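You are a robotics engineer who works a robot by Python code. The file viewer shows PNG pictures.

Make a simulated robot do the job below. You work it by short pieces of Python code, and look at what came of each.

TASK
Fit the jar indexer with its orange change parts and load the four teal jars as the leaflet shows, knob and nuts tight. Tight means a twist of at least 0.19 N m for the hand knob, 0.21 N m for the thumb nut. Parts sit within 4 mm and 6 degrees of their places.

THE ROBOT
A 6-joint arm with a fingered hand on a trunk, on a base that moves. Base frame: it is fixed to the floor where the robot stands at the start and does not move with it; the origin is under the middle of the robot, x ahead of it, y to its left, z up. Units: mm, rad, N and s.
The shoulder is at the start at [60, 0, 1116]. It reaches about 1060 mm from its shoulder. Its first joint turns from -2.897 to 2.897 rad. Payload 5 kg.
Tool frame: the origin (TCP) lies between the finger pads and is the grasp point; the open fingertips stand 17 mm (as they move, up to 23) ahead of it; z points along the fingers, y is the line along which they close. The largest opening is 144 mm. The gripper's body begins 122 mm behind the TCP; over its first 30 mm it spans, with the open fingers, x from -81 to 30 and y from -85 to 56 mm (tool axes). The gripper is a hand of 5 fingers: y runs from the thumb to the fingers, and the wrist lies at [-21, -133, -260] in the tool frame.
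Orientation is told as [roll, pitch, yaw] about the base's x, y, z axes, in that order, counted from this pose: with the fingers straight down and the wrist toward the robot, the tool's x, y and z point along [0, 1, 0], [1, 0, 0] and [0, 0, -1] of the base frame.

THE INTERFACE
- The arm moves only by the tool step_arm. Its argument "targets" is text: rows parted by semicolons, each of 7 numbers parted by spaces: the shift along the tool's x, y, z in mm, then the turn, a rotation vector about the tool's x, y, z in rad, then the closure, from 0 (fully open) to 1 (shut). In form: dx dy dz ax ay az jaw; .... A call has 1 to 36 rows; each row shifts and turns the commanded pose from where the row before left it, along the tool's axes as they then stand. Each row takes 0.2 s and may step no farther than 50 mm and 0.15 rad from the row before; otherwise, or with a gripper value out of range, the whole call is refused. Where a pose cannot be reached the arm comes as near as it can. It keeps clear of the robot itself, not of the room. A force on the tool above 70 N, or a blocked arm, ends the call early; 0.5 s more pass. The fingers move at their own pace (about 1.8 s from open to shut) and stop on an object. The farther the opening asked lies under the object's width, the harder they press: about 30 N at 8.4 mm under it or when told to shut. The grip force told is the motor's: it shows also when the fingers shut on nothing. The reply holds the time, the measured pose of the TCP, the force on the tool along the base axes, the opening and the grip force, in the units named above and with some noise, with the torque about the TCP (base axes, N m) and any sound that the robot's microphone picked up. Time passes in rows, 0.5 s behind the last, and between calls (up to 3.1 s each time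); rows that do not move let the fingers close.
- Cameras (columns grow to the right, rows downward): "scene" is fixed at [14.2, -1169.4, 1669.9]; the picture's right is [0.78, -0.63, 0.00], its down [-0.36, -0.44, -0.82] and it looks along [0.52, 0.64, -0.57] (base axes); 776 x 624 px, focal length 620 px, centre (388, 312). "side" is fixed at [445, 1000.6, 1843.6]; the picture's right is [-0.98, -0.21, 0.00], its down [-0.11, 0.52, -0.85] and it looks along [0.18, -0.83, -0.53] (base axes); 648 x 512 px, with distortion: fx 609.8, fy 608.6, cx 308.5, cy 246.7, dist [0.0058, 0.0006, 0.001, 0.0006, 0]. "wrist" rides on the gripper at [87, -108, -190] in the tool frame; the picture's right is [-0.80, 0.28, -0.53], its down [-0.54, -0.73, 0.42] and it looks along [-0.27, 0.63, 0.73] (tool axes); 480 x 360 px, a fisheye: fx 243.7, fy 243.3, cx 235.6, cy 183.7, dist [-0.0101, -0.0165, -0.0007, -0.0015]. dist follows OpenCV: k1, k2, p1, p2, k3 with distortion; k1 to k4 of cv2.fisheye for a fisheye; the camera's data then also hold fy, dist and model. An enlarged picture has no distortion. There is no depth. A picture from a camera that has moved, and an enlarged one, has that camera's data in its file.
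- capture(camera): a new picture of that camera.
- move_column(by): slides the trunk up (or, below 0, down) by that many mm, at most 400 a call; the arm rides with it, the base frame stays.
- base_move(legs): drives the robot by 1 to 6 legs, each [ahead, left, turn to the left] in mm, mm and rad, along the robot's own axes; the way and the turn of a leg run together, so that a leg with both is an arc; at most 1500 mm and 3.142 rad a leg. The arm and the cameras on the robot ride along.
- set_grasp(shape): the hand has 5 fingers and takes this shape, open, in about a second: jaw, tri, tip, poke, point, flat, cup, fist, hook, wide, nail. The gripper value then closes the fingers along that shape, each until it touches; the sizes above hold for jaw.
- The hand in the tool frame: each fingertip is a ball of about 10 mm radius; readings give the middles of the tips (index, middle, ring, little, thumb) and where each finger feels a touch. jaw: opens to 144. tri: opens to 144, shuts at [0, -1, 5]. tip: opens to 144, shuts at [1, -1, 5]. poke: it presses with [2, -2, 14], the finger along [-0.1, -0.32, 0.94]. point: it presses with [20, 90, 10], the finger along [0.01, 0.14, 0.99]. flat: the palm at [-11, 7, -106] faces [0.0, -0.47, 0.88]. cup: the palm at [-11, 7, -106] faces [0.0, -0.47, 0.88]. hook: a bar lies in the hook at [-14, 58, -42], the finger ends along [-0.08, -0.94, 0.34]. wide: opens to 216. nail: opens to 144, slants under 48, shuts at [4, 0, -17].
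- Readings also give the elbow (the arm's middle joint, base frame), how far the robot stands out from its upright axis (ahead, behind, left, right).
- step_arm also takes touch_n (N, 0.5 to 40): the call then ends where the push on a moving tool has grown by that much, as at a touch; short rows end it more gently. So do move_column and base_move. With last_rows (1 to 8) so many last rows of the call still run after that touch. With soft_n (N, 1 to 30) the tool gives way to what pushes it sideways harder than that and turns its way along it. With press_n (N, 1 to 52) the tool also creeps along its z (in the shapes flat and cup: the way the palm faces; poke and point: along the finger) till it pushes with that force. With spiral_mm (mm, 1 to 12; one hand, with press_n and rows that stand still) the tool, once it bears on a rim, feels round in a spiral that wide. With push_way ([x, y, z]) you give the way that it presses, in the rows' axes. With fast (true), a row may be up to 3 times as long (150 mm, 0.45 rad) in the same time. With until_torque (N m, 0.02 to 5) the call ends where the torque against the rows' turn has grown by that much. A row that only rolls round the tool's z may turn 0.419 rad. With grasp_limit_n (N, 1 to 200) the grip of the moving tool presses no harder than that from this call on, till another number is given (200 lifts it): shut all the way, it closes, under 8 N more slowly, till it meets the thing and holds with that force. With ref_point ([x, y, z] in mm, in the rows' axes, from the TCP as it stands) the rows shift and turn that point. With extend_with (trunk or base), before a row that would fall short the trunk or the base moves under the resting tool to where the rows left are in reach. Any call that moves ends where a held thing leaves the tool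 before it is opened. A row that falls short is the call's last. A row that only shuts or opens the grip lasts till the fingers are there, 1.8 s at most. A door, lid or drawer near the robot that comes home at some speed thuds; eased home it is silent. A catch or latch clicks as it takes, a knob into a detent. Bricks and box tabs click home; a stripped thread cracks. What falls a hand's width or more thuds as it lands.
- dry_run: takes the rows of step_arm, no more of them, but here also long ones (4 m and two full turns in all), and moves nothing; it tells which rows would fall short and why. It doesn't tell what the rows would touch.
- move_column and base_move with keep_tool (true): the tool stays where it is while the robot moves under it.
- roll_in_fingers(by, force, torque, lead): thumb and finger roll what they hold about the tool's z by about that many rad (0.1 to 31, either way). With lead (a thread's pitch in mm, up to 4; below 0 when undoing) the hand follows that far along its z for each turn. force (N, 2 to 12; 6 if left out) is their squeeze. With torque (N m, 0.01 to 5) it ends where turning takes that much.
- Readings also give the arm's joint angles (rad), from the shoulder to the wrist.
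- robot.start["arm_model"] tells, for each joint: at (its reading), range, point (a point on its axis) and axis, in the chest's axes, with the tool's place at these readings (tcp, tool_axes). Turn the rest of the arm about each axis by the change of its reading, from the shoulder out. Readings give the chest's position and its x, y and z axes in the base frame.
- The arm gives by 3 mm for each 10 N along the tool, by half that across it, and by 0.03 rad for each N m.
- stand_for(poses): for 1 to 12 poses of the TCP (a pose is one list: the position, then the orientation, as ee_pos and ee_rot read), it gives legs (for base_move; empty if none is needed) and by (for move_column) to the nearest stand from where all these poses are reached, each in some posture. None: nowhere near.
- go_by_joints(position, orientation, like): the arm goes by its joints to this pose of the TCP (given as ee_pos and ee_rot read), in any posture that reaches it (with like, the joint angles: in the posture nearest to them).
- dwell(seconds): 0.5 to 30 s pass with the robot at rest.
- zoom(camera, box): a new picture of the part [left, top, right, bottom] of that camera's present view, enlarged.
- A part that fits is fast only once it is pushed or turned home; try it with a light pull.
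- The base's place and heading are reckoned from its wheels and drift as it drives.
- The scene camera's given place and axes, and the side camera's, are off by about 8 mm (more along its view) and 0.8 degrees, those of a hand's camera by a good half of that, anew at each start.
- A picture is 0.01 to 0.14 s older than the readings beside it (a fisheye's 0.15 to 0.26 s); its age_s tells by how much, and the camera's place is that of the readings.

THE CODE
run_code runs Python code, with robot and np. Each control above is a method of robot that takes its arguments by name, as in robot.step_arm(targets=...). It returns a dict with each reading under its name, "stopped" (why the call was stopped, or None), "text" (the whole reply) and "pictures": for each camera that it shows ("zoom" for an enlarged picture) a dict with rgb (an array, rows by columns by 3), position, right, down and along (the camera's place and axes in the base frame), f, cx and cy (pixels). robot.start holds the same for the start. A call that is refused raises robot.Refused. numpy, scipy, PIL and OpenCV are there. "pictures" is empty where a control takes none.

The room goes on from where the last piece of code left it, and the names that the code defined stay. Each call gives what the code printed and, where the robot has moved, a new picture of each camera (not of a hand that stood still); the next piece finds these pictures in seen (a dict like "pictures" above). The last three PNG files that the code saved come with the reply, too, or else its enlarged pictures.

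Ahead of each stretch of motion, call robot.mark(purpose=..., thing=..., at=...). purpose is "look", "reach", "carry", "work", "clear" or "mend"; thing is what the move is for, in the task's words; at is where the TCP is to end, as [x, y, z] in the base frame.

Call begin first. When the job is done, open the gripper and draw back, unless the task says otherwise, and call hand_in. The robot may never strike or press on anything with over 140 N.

Request:
begin()

```text
The code runs in /workdir/runs/start0.
time_s: 0.0
ee_pos: [103.4, -444.2, 1196.1]
ee_rot: [0.0, -0.001, 0.001]
ft_force: [0.3, -0.6, -0.2]
wrist_torque: [0.03, 0.0, 0.05]
finger_gap: 143.8
gripper_force: 0.2
shape: jaw
fingertips: [[8.2, 81.1, 5.3], [-16.1, 82.2, 6.5], [-38.9, 83.5, -0.6], [-60.5, 80.2, -25.6], [-0.1, -82.4, 3.9]]
joint angles: [1.759, 0.061, 0.0, 1.628, 0.005, 1.936, -2.421]
elbow: [50.0, -61.9, 1467.9]
trunk travel left (down, up): [-525.0, 65.0]
robot x, y, heading: [3.5, -2.2, -0.004]
stands out: [319.0, 319.0, 319.0, 533.0]
chest position: [-0.5, -0.6, 1114.8]
chest axes: [[1.0, 0.0, 0.0005], [0.0, 1.0, 0.0008], [-0.0005, -0.0008, 1.0]]
at 0 s; pictures: scene, wrist, side
```

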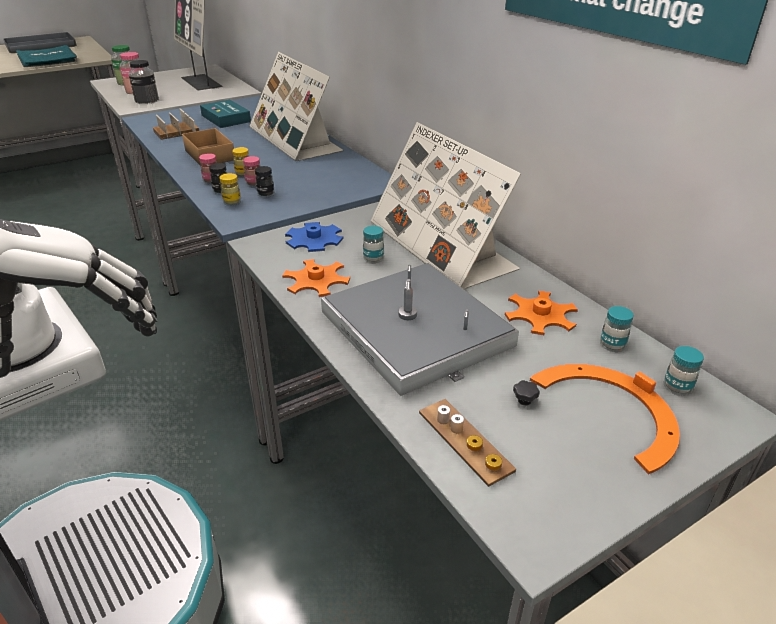

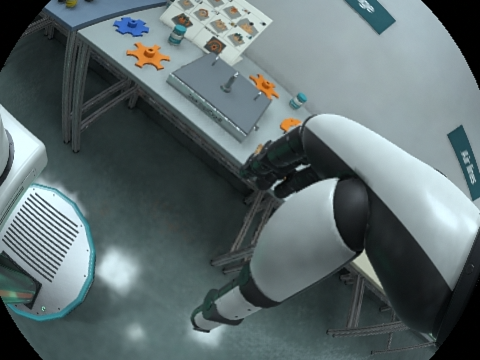

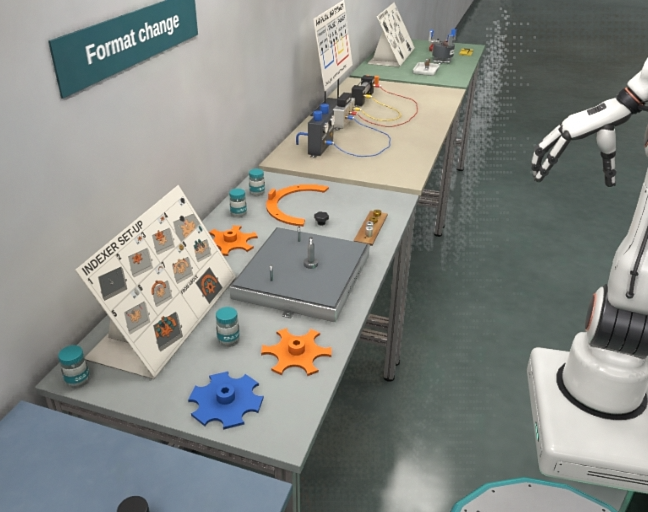

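```python
from PIL import Image
import cv2, json
print({k:v for k,v in robot.start.items() if k not in ('pictures','text')})
def sv(p,name,scale=1):
    im=Image.fromarray(p['rgb'])
    if scale!=1: im=im.resize((int(im.width*scale),int(im.height*scale)),Image.LANCZOS)
    im.save(name)
z=robot.zoom(camera='scene',box=[365,115,535,295])
print({k:v for k,v in z['pictures']['zoom'].items() if k!='rgb'}, z['pictures']['zoom']['rgb'].shape)
sv(z['pictures']['zoom'],'a.png')
z=robot.zoom(camera='side',box=[65,180,245,385])
sv(z['pictures']['zoom'],'b.png')
for c in ['scene','side','wrist']:
    print({k:v for k,v in robot.start['pictures'][c].items() if k!='rgb'})
```

```text
{'stopped': None, 'time_s': 0.0, 'ee_pos': [103.4, -444.2, 1196.1], 'ee_rot': [0.0, -0.001, 0.001], 'ft_force': [0.3, -0.6, -0.2], 'wrist_torque': [0.03, 0.0, 0.05], 'finger_gap': 143.8, 'gripper_force': 0.2, 'shape': 'jaw', 'fingertips': [[8.2, 81.1, 5.3], [-16.1, 82.2, 6.5], [-38.9, 83.5, -0.6], [-60.5, 80.2, -25.6], [-0.1, -82.4, 3.9]], 'joint angles': [1.759, 0.061, 0.0, 1.628, 0.005, 1.936, -2.421], 'elbow': [50.0, -61.9, 1467.9], 'trunk travel left (down, up)': [-525.0, 65.0], 'robot x, y, heading': [3.5, -2.2, -0.004], 'stands out': [319.0, 319.0, 319.0, 533.0], 'chest position': [-0.5, -0.6, 1114.8], 'chest axes': [[1.0, 0.0, 0.0005], [0.0, 1.0, 0.0008], [-0.0005, -0.0008, 1.0]], 'arm_model': {'at': [1.76016, 0.06196, 0.0, 1.62857, 0.00454, 1.93505, -2.42164], 'range': [[-2.86234, 2.86234], [-1.46608, 2.05949], [0.0, 0.0], [0.03491, 2.56563], [-2.86234, 2.86234], [-2.86234, 2.86234], [-3.00197, 3.00197]], 'point': [[60.4, 0.7, -171.4], [60.5, 0.8, 0.2], [59.3, -5.5, 106.1], [49.2, -58.8, 350.9], [23.8, -191.3, 374.2], [-28.3, -463.4, 341.1], [13.8, -463.5, 285.2]], 'axis': [[-0.0005, -0.0008, -1.0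], [0.9821, -0.1882, -0.0003], [0.0, 0.0, 0.0], [0.9821, -0.1882, -0.0003], [-0.1869, -0.9752, -0.1186], [0.7569, -0.6512, -0.0558], [0.6014, -0.0007, -0.799]], 'slides': [False, False, False, False, False, False, False], 'tcp': [104.9, -442.3, 80.8], 'tool_axes': [[0.0002, 1.0, -0.0007], [1.0, -0.0002, -0.0005], [-0.0005, -0.0007, -1.0]]}}
{'position': array([   14.2, -1169.4,  1669.9]), 'right': array([ 0.7761, -0.6306,  0.    ]), 'down': array([-0.3577, -0.4402, -0.8236]), 'along': array([ 0.5194,  0.6392, -0.5672]), 'f': 2147.6, 'cx': 173.1, 'cy': 682.9, 'age_s': 0.072} (624, 776, 3)
{'position': array([   14.2, -1169.4,  1669.9]), 'right': array([ 0.7761, -0.6306,  0.    ]), 'down': array([-0.3577, -0.4402, -0.8236]), 'along': array([ 0.5194,  0.6392, -0.5672]), 'f': 619.5, 'cx': 388.0, 'cy': 312.0, 'age_s': 0.072}
{'position': array([ 445. , 1000.6, 1843.6]), 'right': array([-0.978 , -0.2087,  0.    ]), 'down': array([-0.1111,  0.5207, -0.8465]), 'along': array([ 0.1767, -0.8279, -0.5324]), 'f': 609.8, 'cx': 308.5, 'cy': 246.7, 'fy': 608.6, 'dist': array([0.0058, 0.0006, 0.001 , 0.0006, 0.    ]), 'model': 'radial', 'age_s': 0.082}
{'position': array([  -4.2, -357.7, 1386.1]), 'right': array([ 0.2859, -0.7968,  0.5324]), 'down': array([-0.7259, -0.5428, -0.4225]), 'along': array([ 0.6256, -0.2657, -0.7335]), 'f': 243.7, 'cx': 235.6, 'cy': 183.7, 'fy': 243.3, 'dist': array([-0.0101, -0.0165, -0.0007, -0.0015]), 'model': 'fisheye', 'age_s': 0.167}
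at 0 s; pictures: a.png, b.png
```

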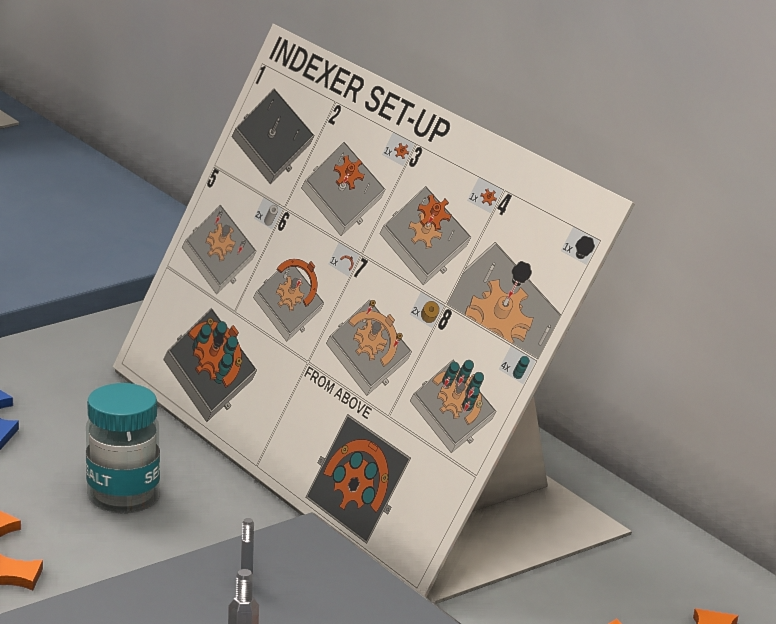

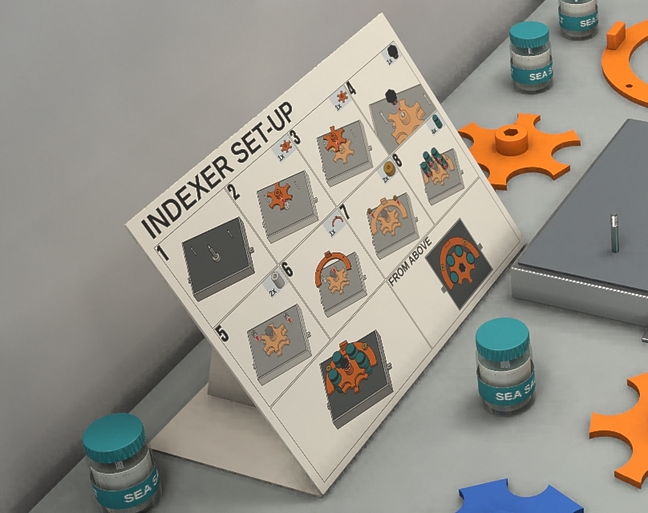

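```python
def proj(p,P):
    P=np.atleast_2d(np.array(P,float))-p['position']
    x=P@p['right'];y=P@p['down'];z=P@p['along']
    fy=p.get('fy',p['f'])
    m=p.get('model')
    a=x/z;b=y/z
    if m=='fisheye':
        r=np.hypot(x,y);th=np.arctan2(r,z);k=p['dist']
        td=th*(1+k[0]*th**2+k[1]*th**4+k[2]*th**6+k[3]*th**8)
        a=x/np.maximum(r,1e-9)*td;b=y/np.maximum(r,1e-9)*td
    elif m=='radial':
        k=p['dist'];r2=a*a+b*b;s=1+k[0]*r2+k[1]*r2**2+k[4]*r2**3
        a,b=a*s+2*k[2]*a*b+k[3]*(r2+2*a*a), b*s+k[2]*(r2+2*b*b)+2*k[3]*a*b
    return np.stack([p['cx']+p['f']*a,p['cy']+fy*b],1)
def ray(p,u,v):
    fy=p.get('fy',p['f']);m=p.get('model')
    K=np.array([[p['f'],0,p['cx']],[0,fy,p['cy']],[0,0,1.]])
    if m=='fisheye':
        a,b=(u-p['cx'])/p['f'],(v-p['cy'])/fy
        td=np.hypot(a,b);th=td;k=p['dist']
        for i in range(30): th=td/(1+k[0]*th**2+k[1]*th**4+k[2]*th**6+k[3]*th**8)
        d=np.array([a/max(td,1e-9)*np.sin(th),b/max(td,1e-9)*np.sin(th),np.cos(th)])
    elif m=='radial':
        a,b=cv2.undistortPoints(np.array([[[u,v]]],float),K,p['dist'])[0,0]; d=np.array([a,b,1])
    else: d=np.array([(u-p['cx'])/p['f'],(v-p['cy'])/fy,1])
    d=d[0]*p['right']+d[1]*p['down']+d[2]*p['along']
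    return d/np.linalg.norm(d)
def onz(p,u,v,z):
    d=ray(p,u,v);return p['position']+d*(z-p['position'][2])/d[2]
def tri(obs):
    A=np.zeros((3,3));b=np.zeros(3)
    for p,u,v in obs:
        d=ray(p,u,v);M=np.eye(3)-np.outer(d,d);A+=M;b+=M@p['position']
    X=np.linalg.solve(A,b)
    return X,[float(np.linalg.norm(np.cross(X-p['position'],ray(p,u,v)))) for p,u,v in obs]
def Z(cam,box):
    return robot.zoom(camera=cam,box=box)['pictures']['zoom']
def ZC(cam,u,v,k=6):
    W,H={'scene':(776,624),'side':(648,512),'wrist':(480,360)}[cam]
    w,h=W/k/2,H/k/2
    u=min(max(u,w),W-w);v=min(max(v,h),H-h)
    return Z(cam,[u-w,v-h,u+w,v+h])
np.set_printoptions(precision=1,suppress=True,linewidth=160)
z0=Z('scene',[365,115,535,295])
c=np.array([[274,24],[634,203],[428,597],[114,367]],float)
# corners in ray terms
rays=[ray(z0,*k) for k in c]
Wd,Hd=1800,1400
acc=np.zeros((Hd,Wd,3));cnt=np.zeros((Hd,Wd,1))
for (u,v) in [(435,160),(470,180),(420,215),(455,245),(470,215),(440,190)]:
    p=ZC('scene',u,v)
    q=proj(p,[p['position']+r*1000 for r in rays])
    Hm=cv2.getPerspectiveTransform(q.astype('f4'),np.array([[0,0],[Wd,0],[Wd,Hd],[0,Hd]],'f4'))
    w=cv2.warpPerspective(p['rgb'],Hm,(Wd,Hd),flags=cv2.INTER_CUBIC)
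    m=cv2.warpPerspective(np.pad(np.ones((620,772),'f4'),2),Hm,(Wd,Hd))[...,None]>0.99
    acc+=w*m;cnt+=m
leaf=(acc/np.maximum(cnt,1)).astype('u1')
Image.fromarray(leaf[100:950,:950]).resize((1330,1190),Image.LANCZOS).save('a.png')
Image.fromarray(leaf[100:950,850:]).resize((1330,1190),Image.LANCZOS).save('b.png')
Image.fromarray(leaf[900:,:]).save('c.png')
```

```text
at 0 s; pictures: a.png, b.png, c.png
```

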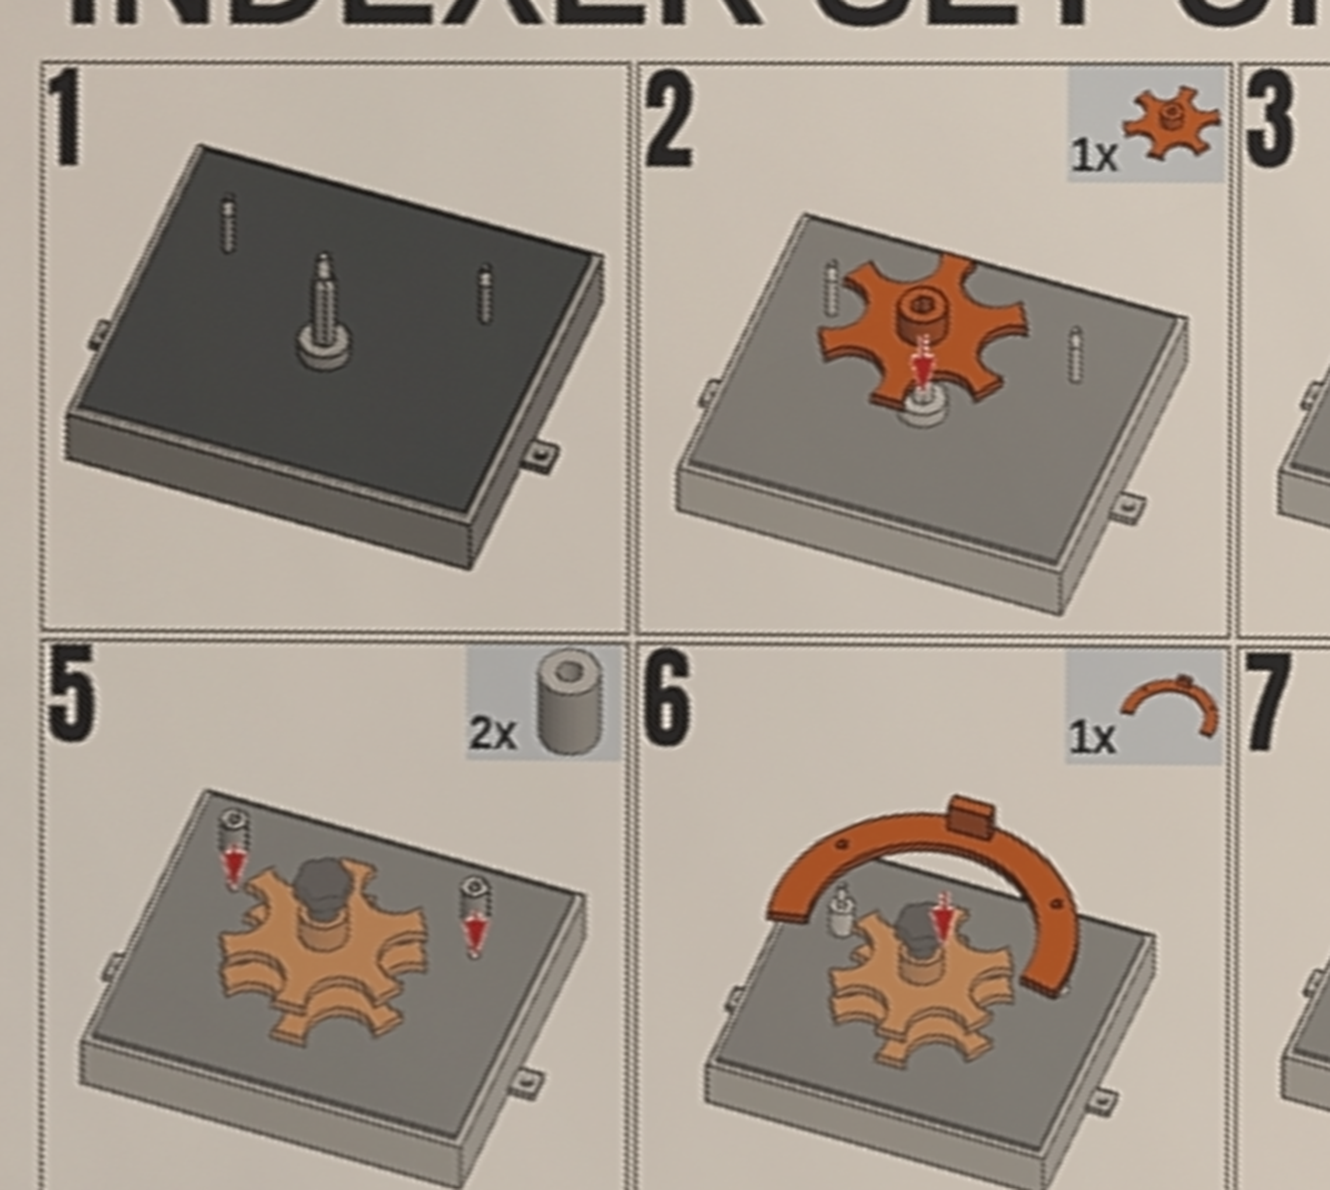

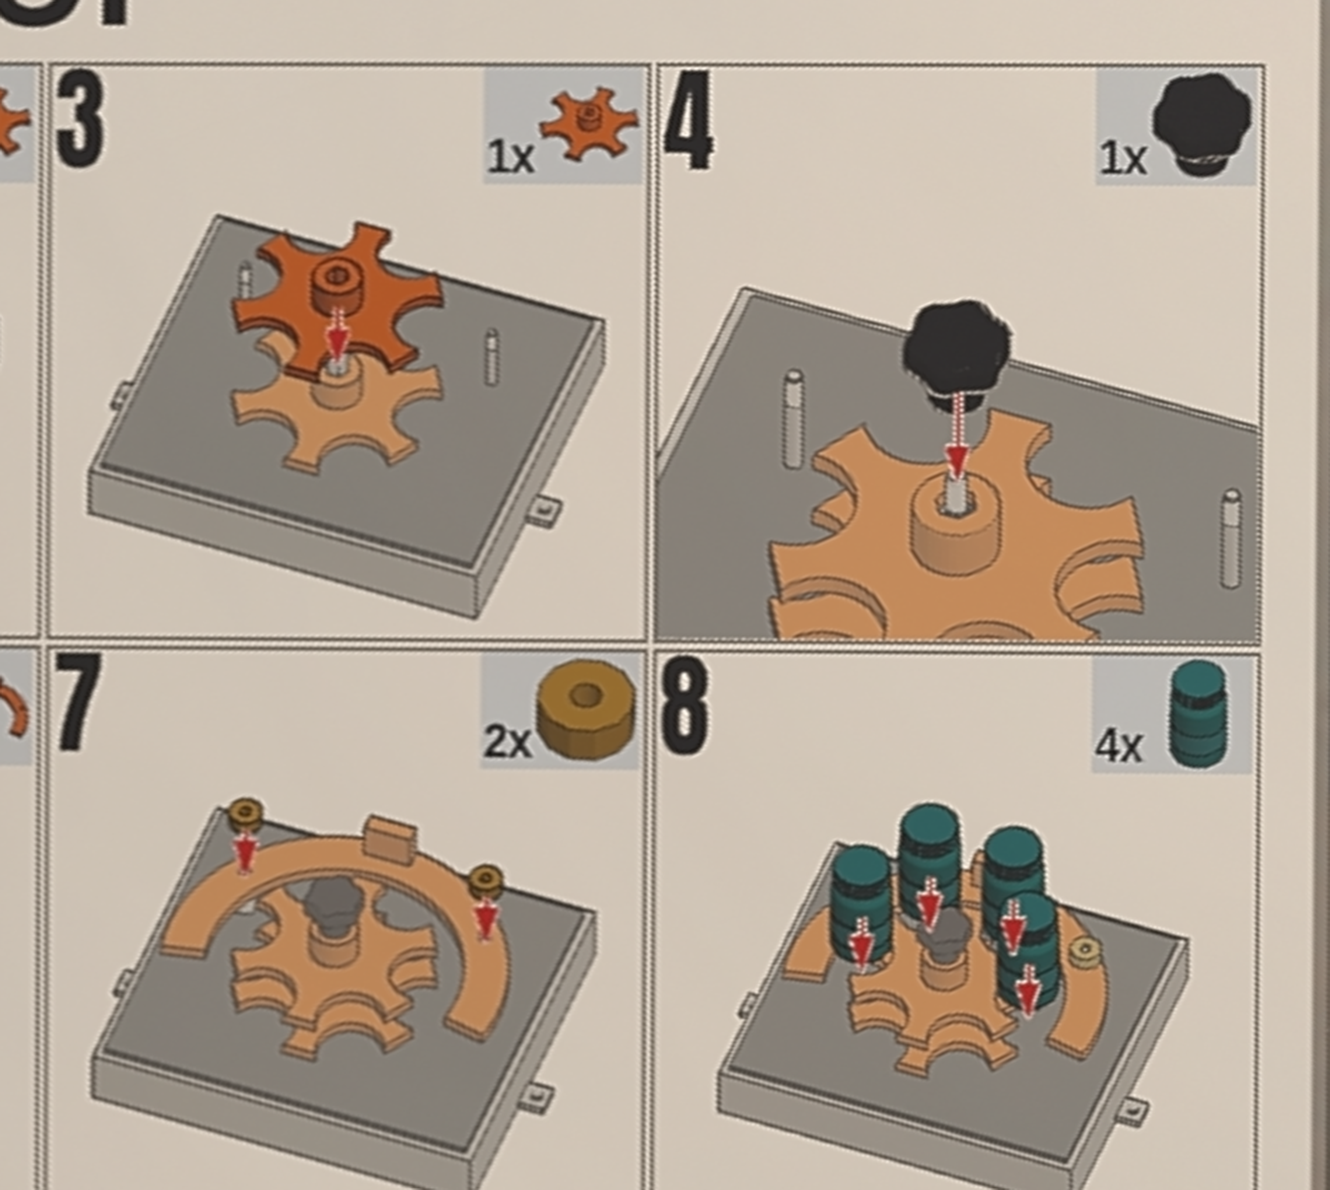

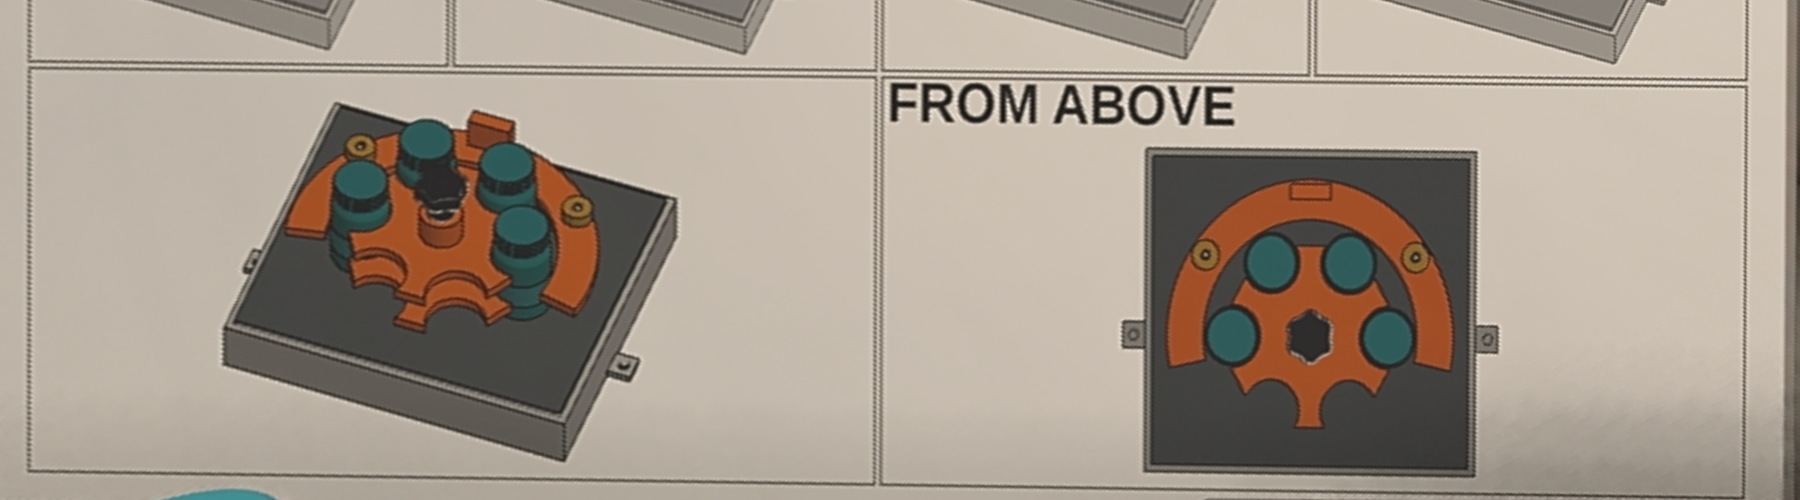

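```python
P={}
P['sc_shaft']=ZC('scene',425,300);P['sd_shaft']=ZC('side',295,258);P['sc_w1']=ZC('scene',325,260)
sv(P['sc_shaft'],'a.png',1.5);sv(P['sd_shaft'],'b.png',1.5);sv(P['sc_w1'],'c.png',1.5)
```

```text
at 0 s; pictures: a.png, b.png, c.png
```

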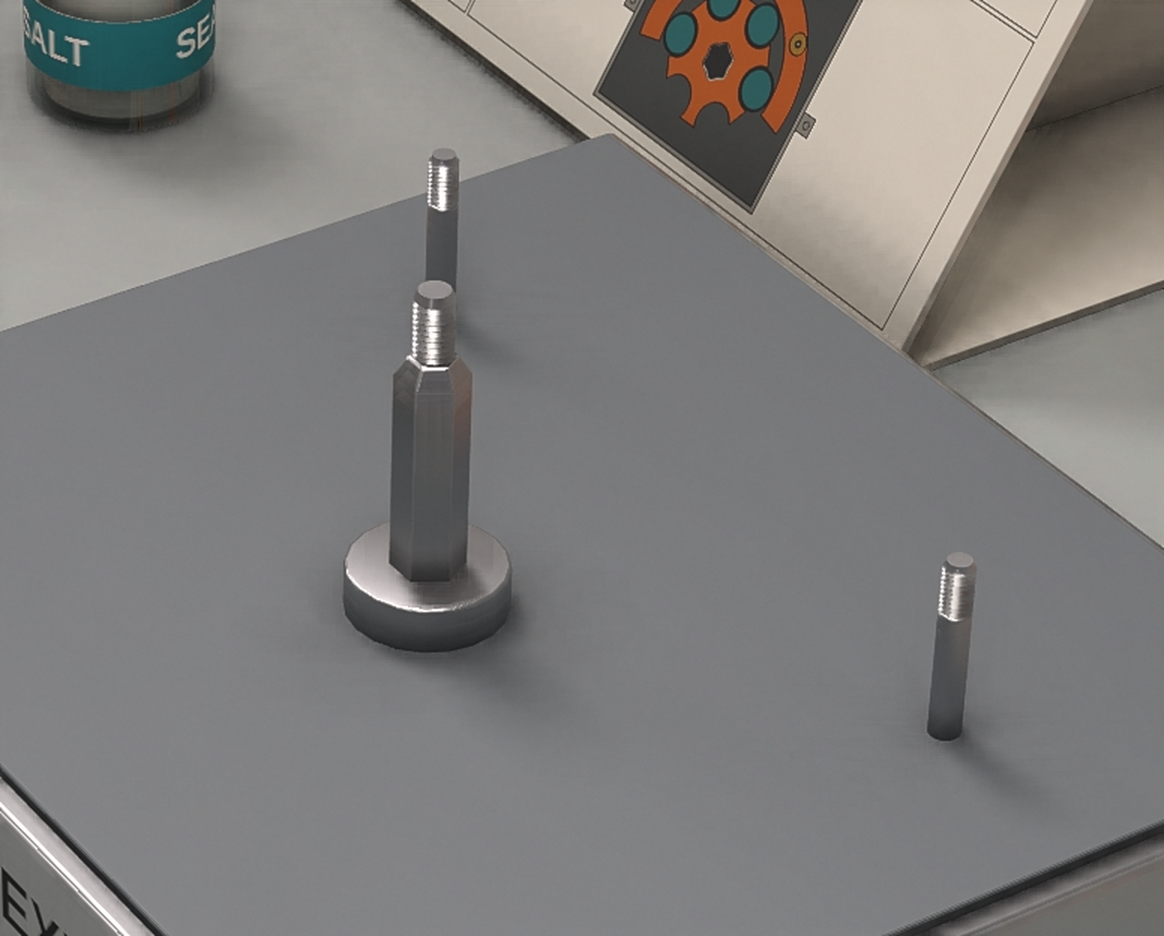

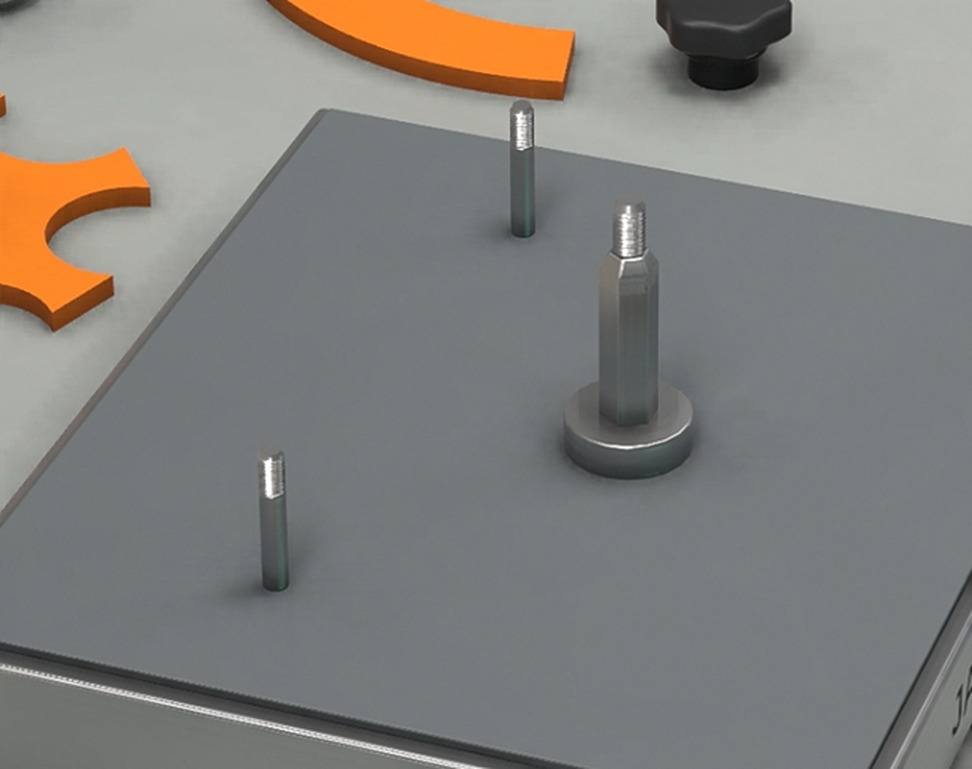

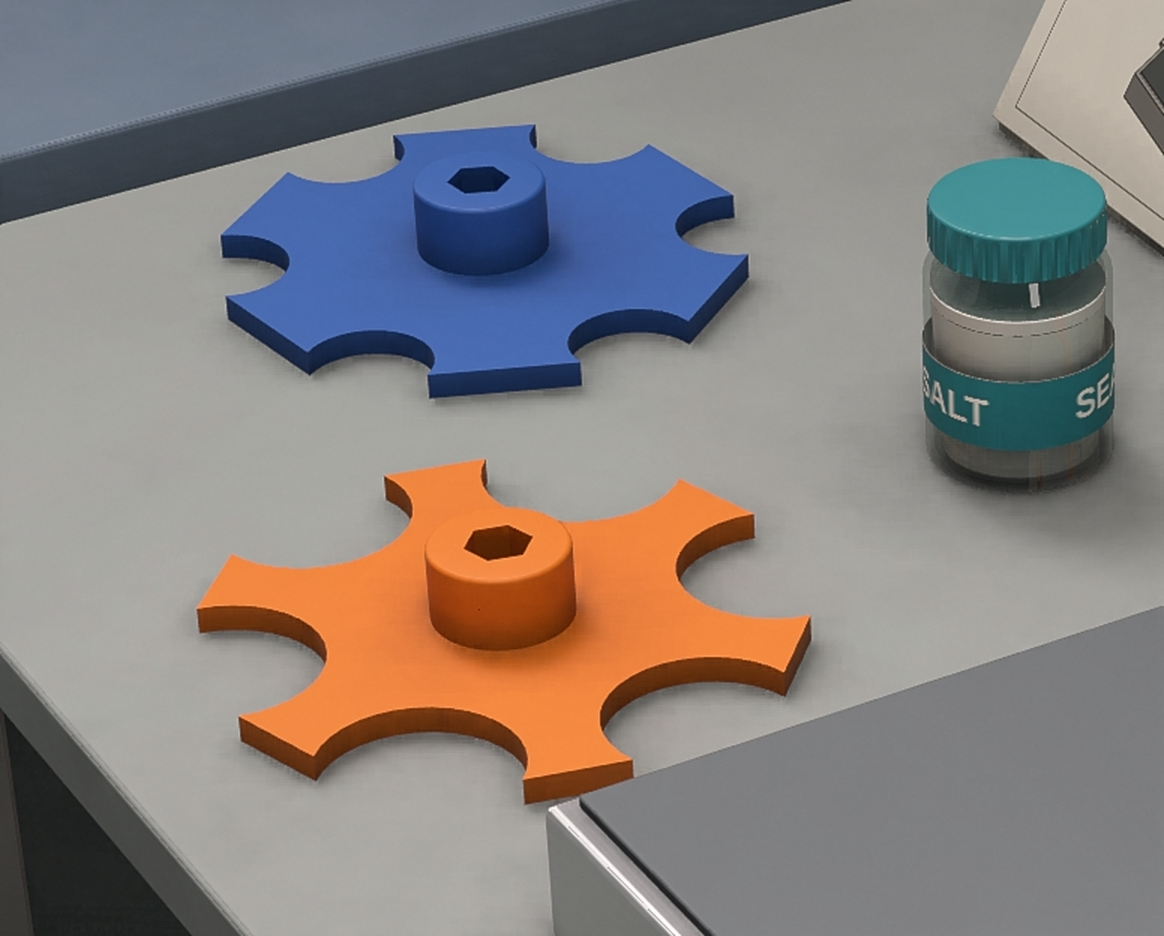

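```python
P['sc_small']=ZC('scene',480,430);P['sd_small']=ZC('side',345,220);P['sd_w1']=ZC('side',290,350)
sv(P['sc_small'],'a.png',1.5);sv(P['sd_small'],'b.png',1.5);sv(P['sd_w1'],'c.png',1.5)
```

```text
at 0 s; pictures: a.png, b.png, c.png
```

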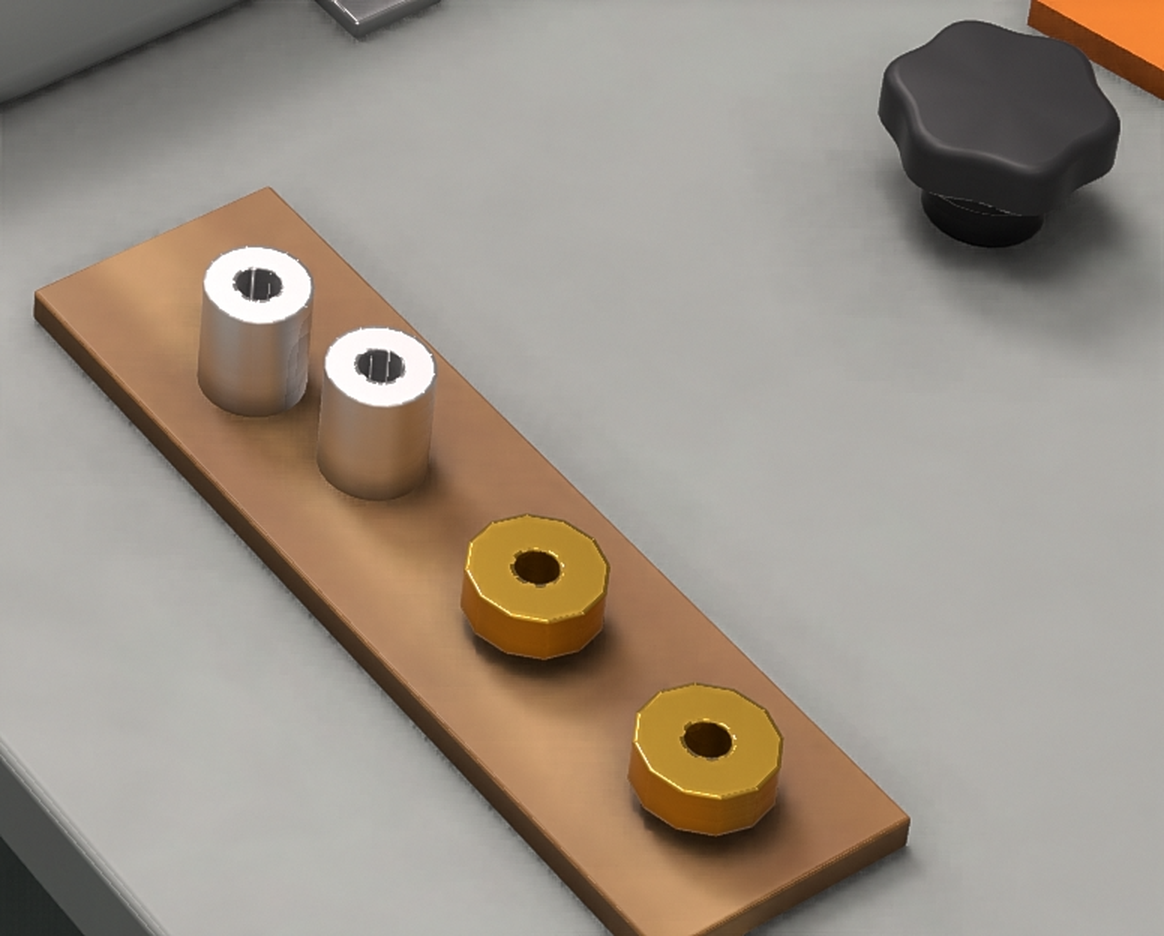

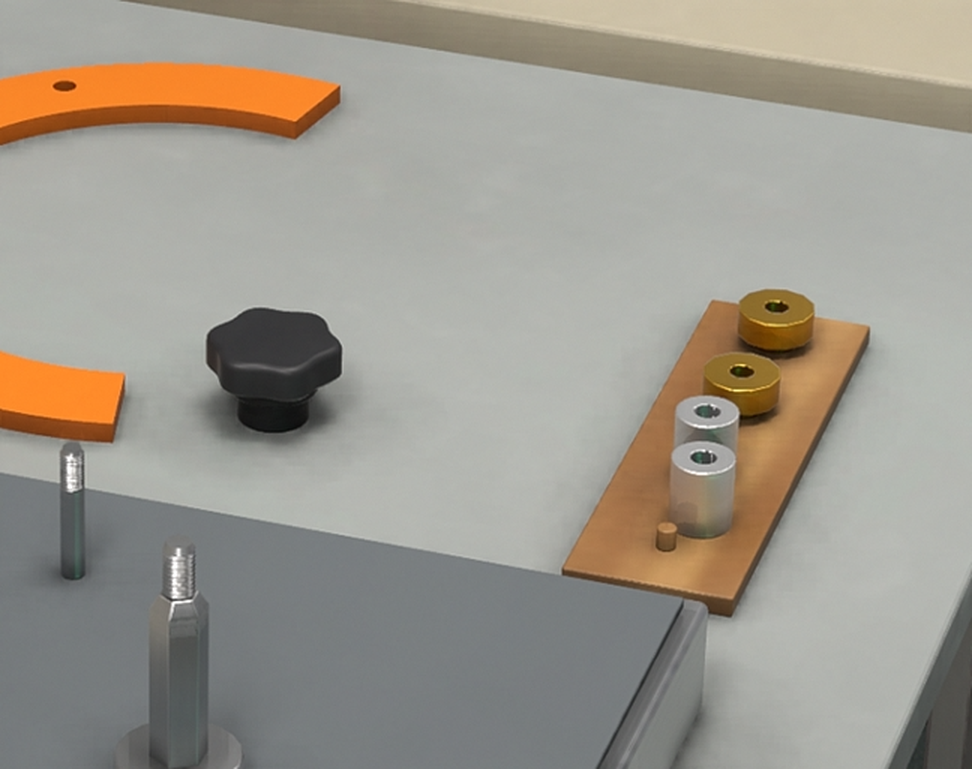

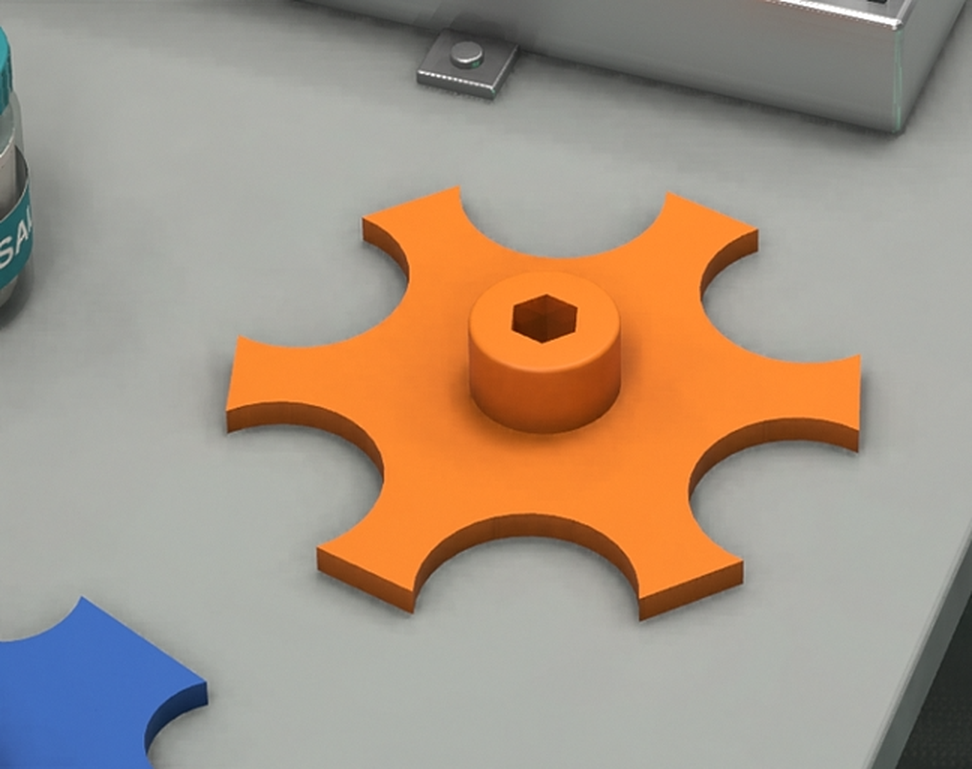

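```python
P['sc_w2']=ZC('scene',570,320);P['sd_w2']=ZC('side',262,210);P['sc_g']=ZC('scene',612,405,4)
sv(P['sc_w2'],'a.png',1.5);sv(P['sd_w2'],'b.png',1.5);sv(P['sc_g'],'c.png',1.5)
```

```text
at 0 s; pictures: a.png, b.png, c.png
```

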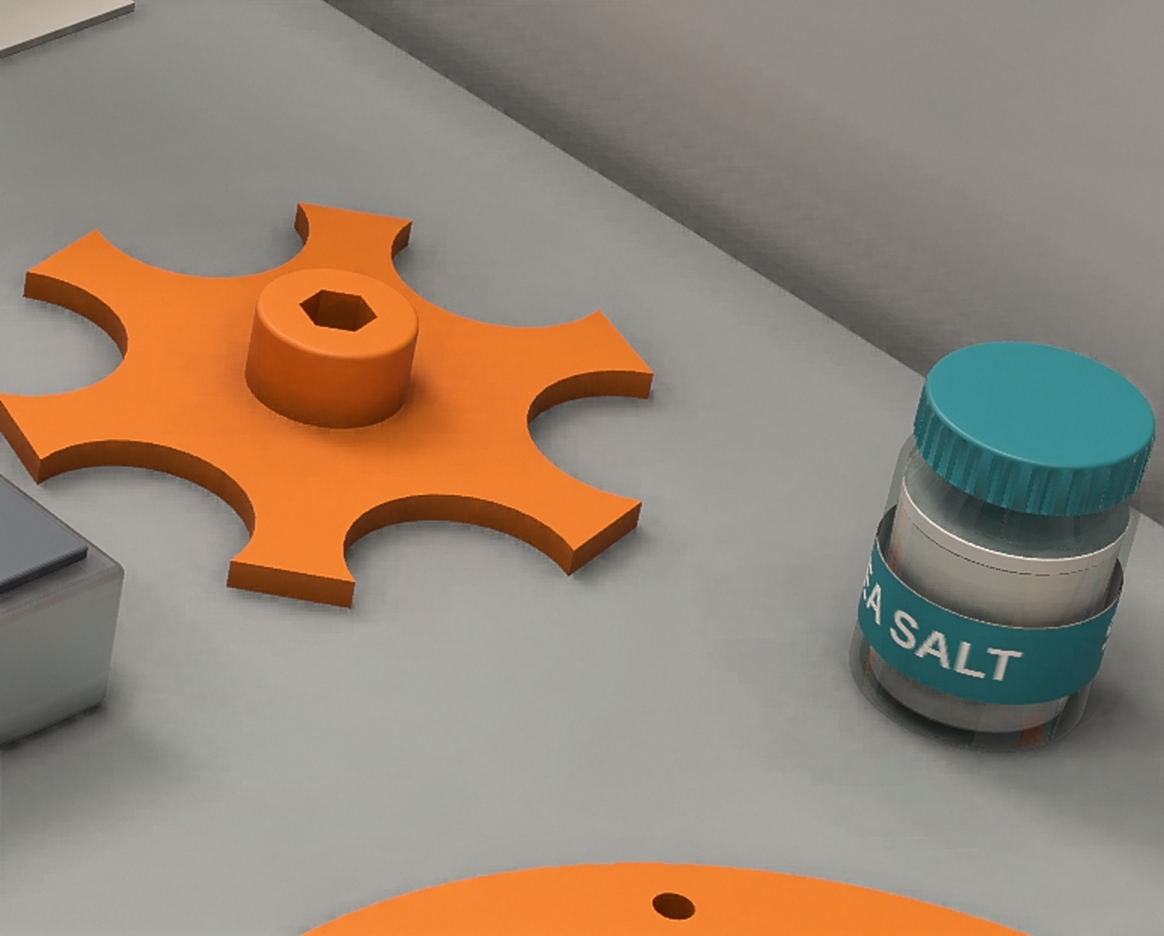

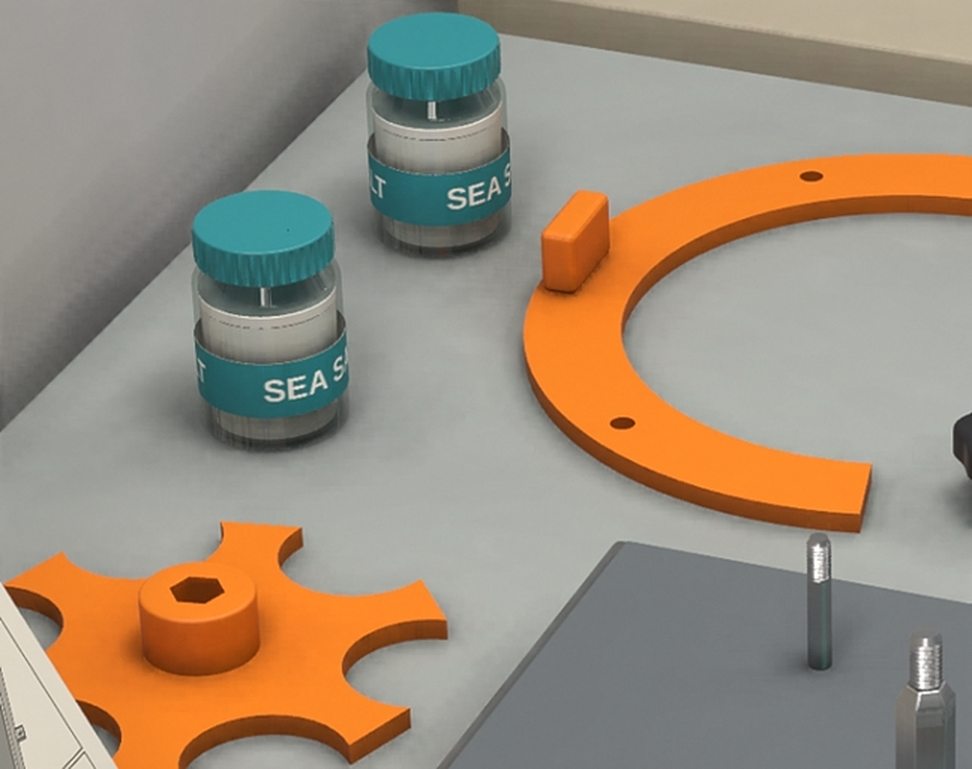

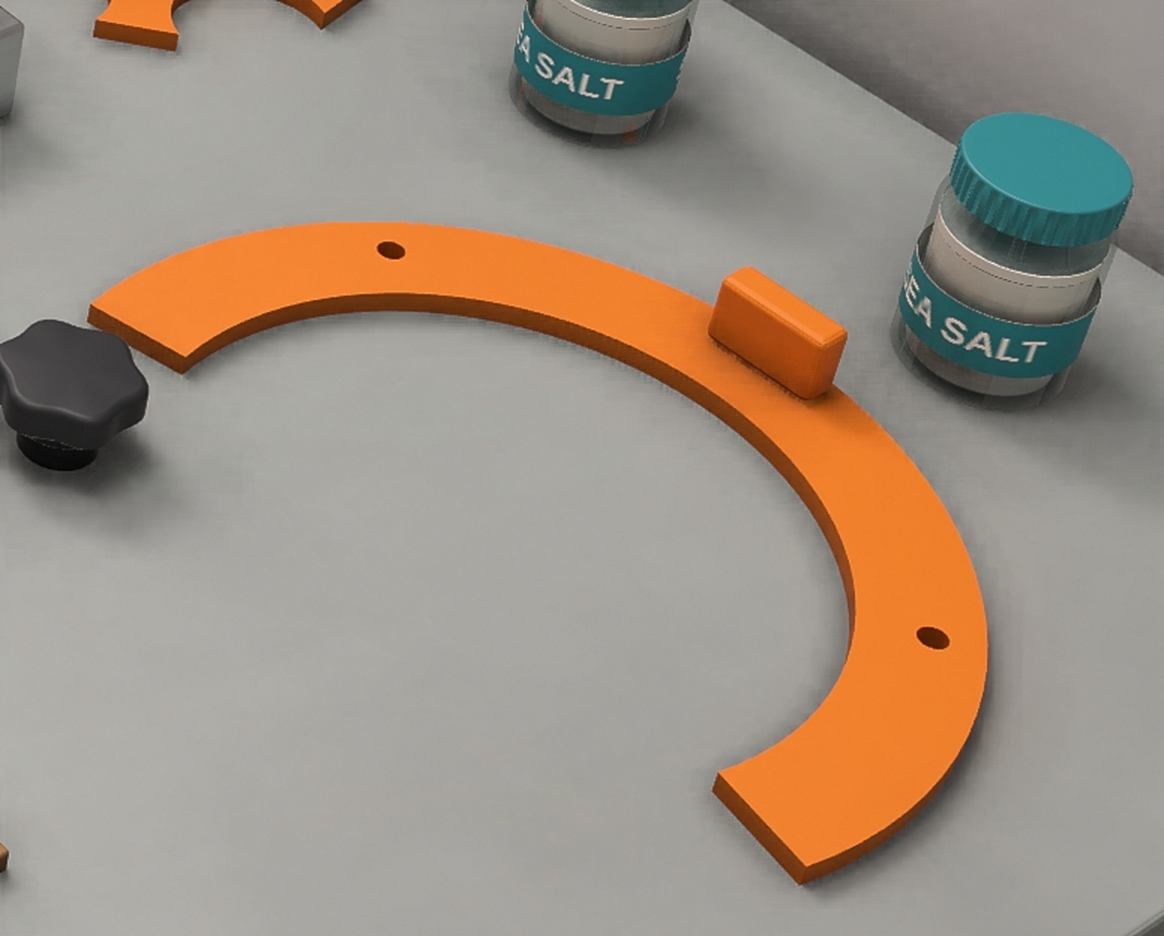

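```python
def o(n,U,V,s=1.5): return (P[n],U/s,V/s)
OBS={
'shaft':[o('sc_shaft',434,289),o('sd_shaft',629,204)],
'studL':[o('sc_shaft',444,155),o('sd_shaft',271,452)],
'studR':[o('sc_shaft',959,560),o('sd_shaft',522,105)],
'studRb':[o('sc_shaft',944,731),o('sd_shaft',523,231)],
'w1':[o('sc_w1',498,543),o('sd_w1',545,318)],
'w2':[o('sc_w2',338,310),o('sd_w2',197,589)],
'sp1':[o('sc_small',258,284),o('sd_small',703,457)],
'sp2':[o('sc_small',380,366),o('sd_small',707,411)],
'n1':[o('sc_small',537,567),o('sd_small',742,371)],
'n2':[o('sc_small',708,740),o('sd_small',776,307)],
'knob':[o('sc_small',999,95),o('sd_small',274,338)],
'ghL':[o('sc_g',391,250),o('sd_w2',622,423)],
'ghR':[o('sc_g',933,638),o('sd_w2',811,176)],
'jA':[o('sc_w2',1038,404),o('sd_w2',263,220)],
'jB':[o('sc_g',1045,162),o('sd_w2',434,40)],
'tray1':[o('sc_small',269,187),o('sd_small',563,570)],
'tray2':[o('sc_small',909,819),o('sd_small',712,301)],
'tray3':[o('sc_small',35,293),o('sd_small',735,600)],
}
for k,v in OBS.items(): print(k,*tri(v))
P['sd_j']=ZC('side',95,365);P['sd_j2']=ZC('side',225,350)
sv(P['sd_j'],'a.png',1.5);sv(P['sd_j2'],'b.png',1.5)
P['w0']=Z('wrist',[100,0,320,165]);sv(P['w0'],'c.png',2.5)
```

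```text
shaft [ 729.  -354.5 1001.9] [1.7957464425893133, 1.7957464425891267]
studL [ 814.2 -260.4  963.5] [1.6081289675694341, 1.608128967569141]
studR [ 787.4 -468.9  962.9] [1.350349140199291, 1.3503491401991738]
studRb [ 787.4 -469.   915.6] [1.2045259292540833, 1.204525929253705]
w1 [697.7 -48.6 902.5] [0.5301641144999014, 0.5301641144995963]
w2 [1007.2 -493.9  902.2] [1.4985746464682388, 1.4985746464678282]
sp1 [ 599.6 -605.4  903.5] [0.836472935506156, 0.836472935506114]
sp2 [ 602.2 -637.   903.4] [0.8797638367244133, 0.8797638367245034]
n1 [ 595.7 -686.6  892.7] [1.0698869281762602, 1.069886928176066]
n2 [ 589.4 -736.1  892.3] [1.0411582770039904, 1.0411582770037116]
knob [ 758.  -659.6  901.6] [0.7928473038549784, 0.7928473038550801]
ghL [ 907.3 -673.4  879.3] [1.2645153507507514, 1.2645153507506803]
ghR [ 884.6 -881.3  879.1] [0.992595898144086, 0.9925958981440592]
jA [1034.5 -663.   952.9] [1.1494457912048655, 1.1494457912047966]
jB [1017.  -820.9  952.5] [1.0755724151469301, 1.0755724151468307]
tray1 [ 640.9 -566.4  877.1] [1.310852129377995, 1.3108521293778281]
tray2 [ 615.2 -763.8  877. ] [1.1393336652920436, 1.1393336652920634]
tray3 [ 582.1 -559.4  877.1] [1.3745537114052104, 1.3745537114053346]
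at 0 s; pictures: a.png, b.png, c.png
```

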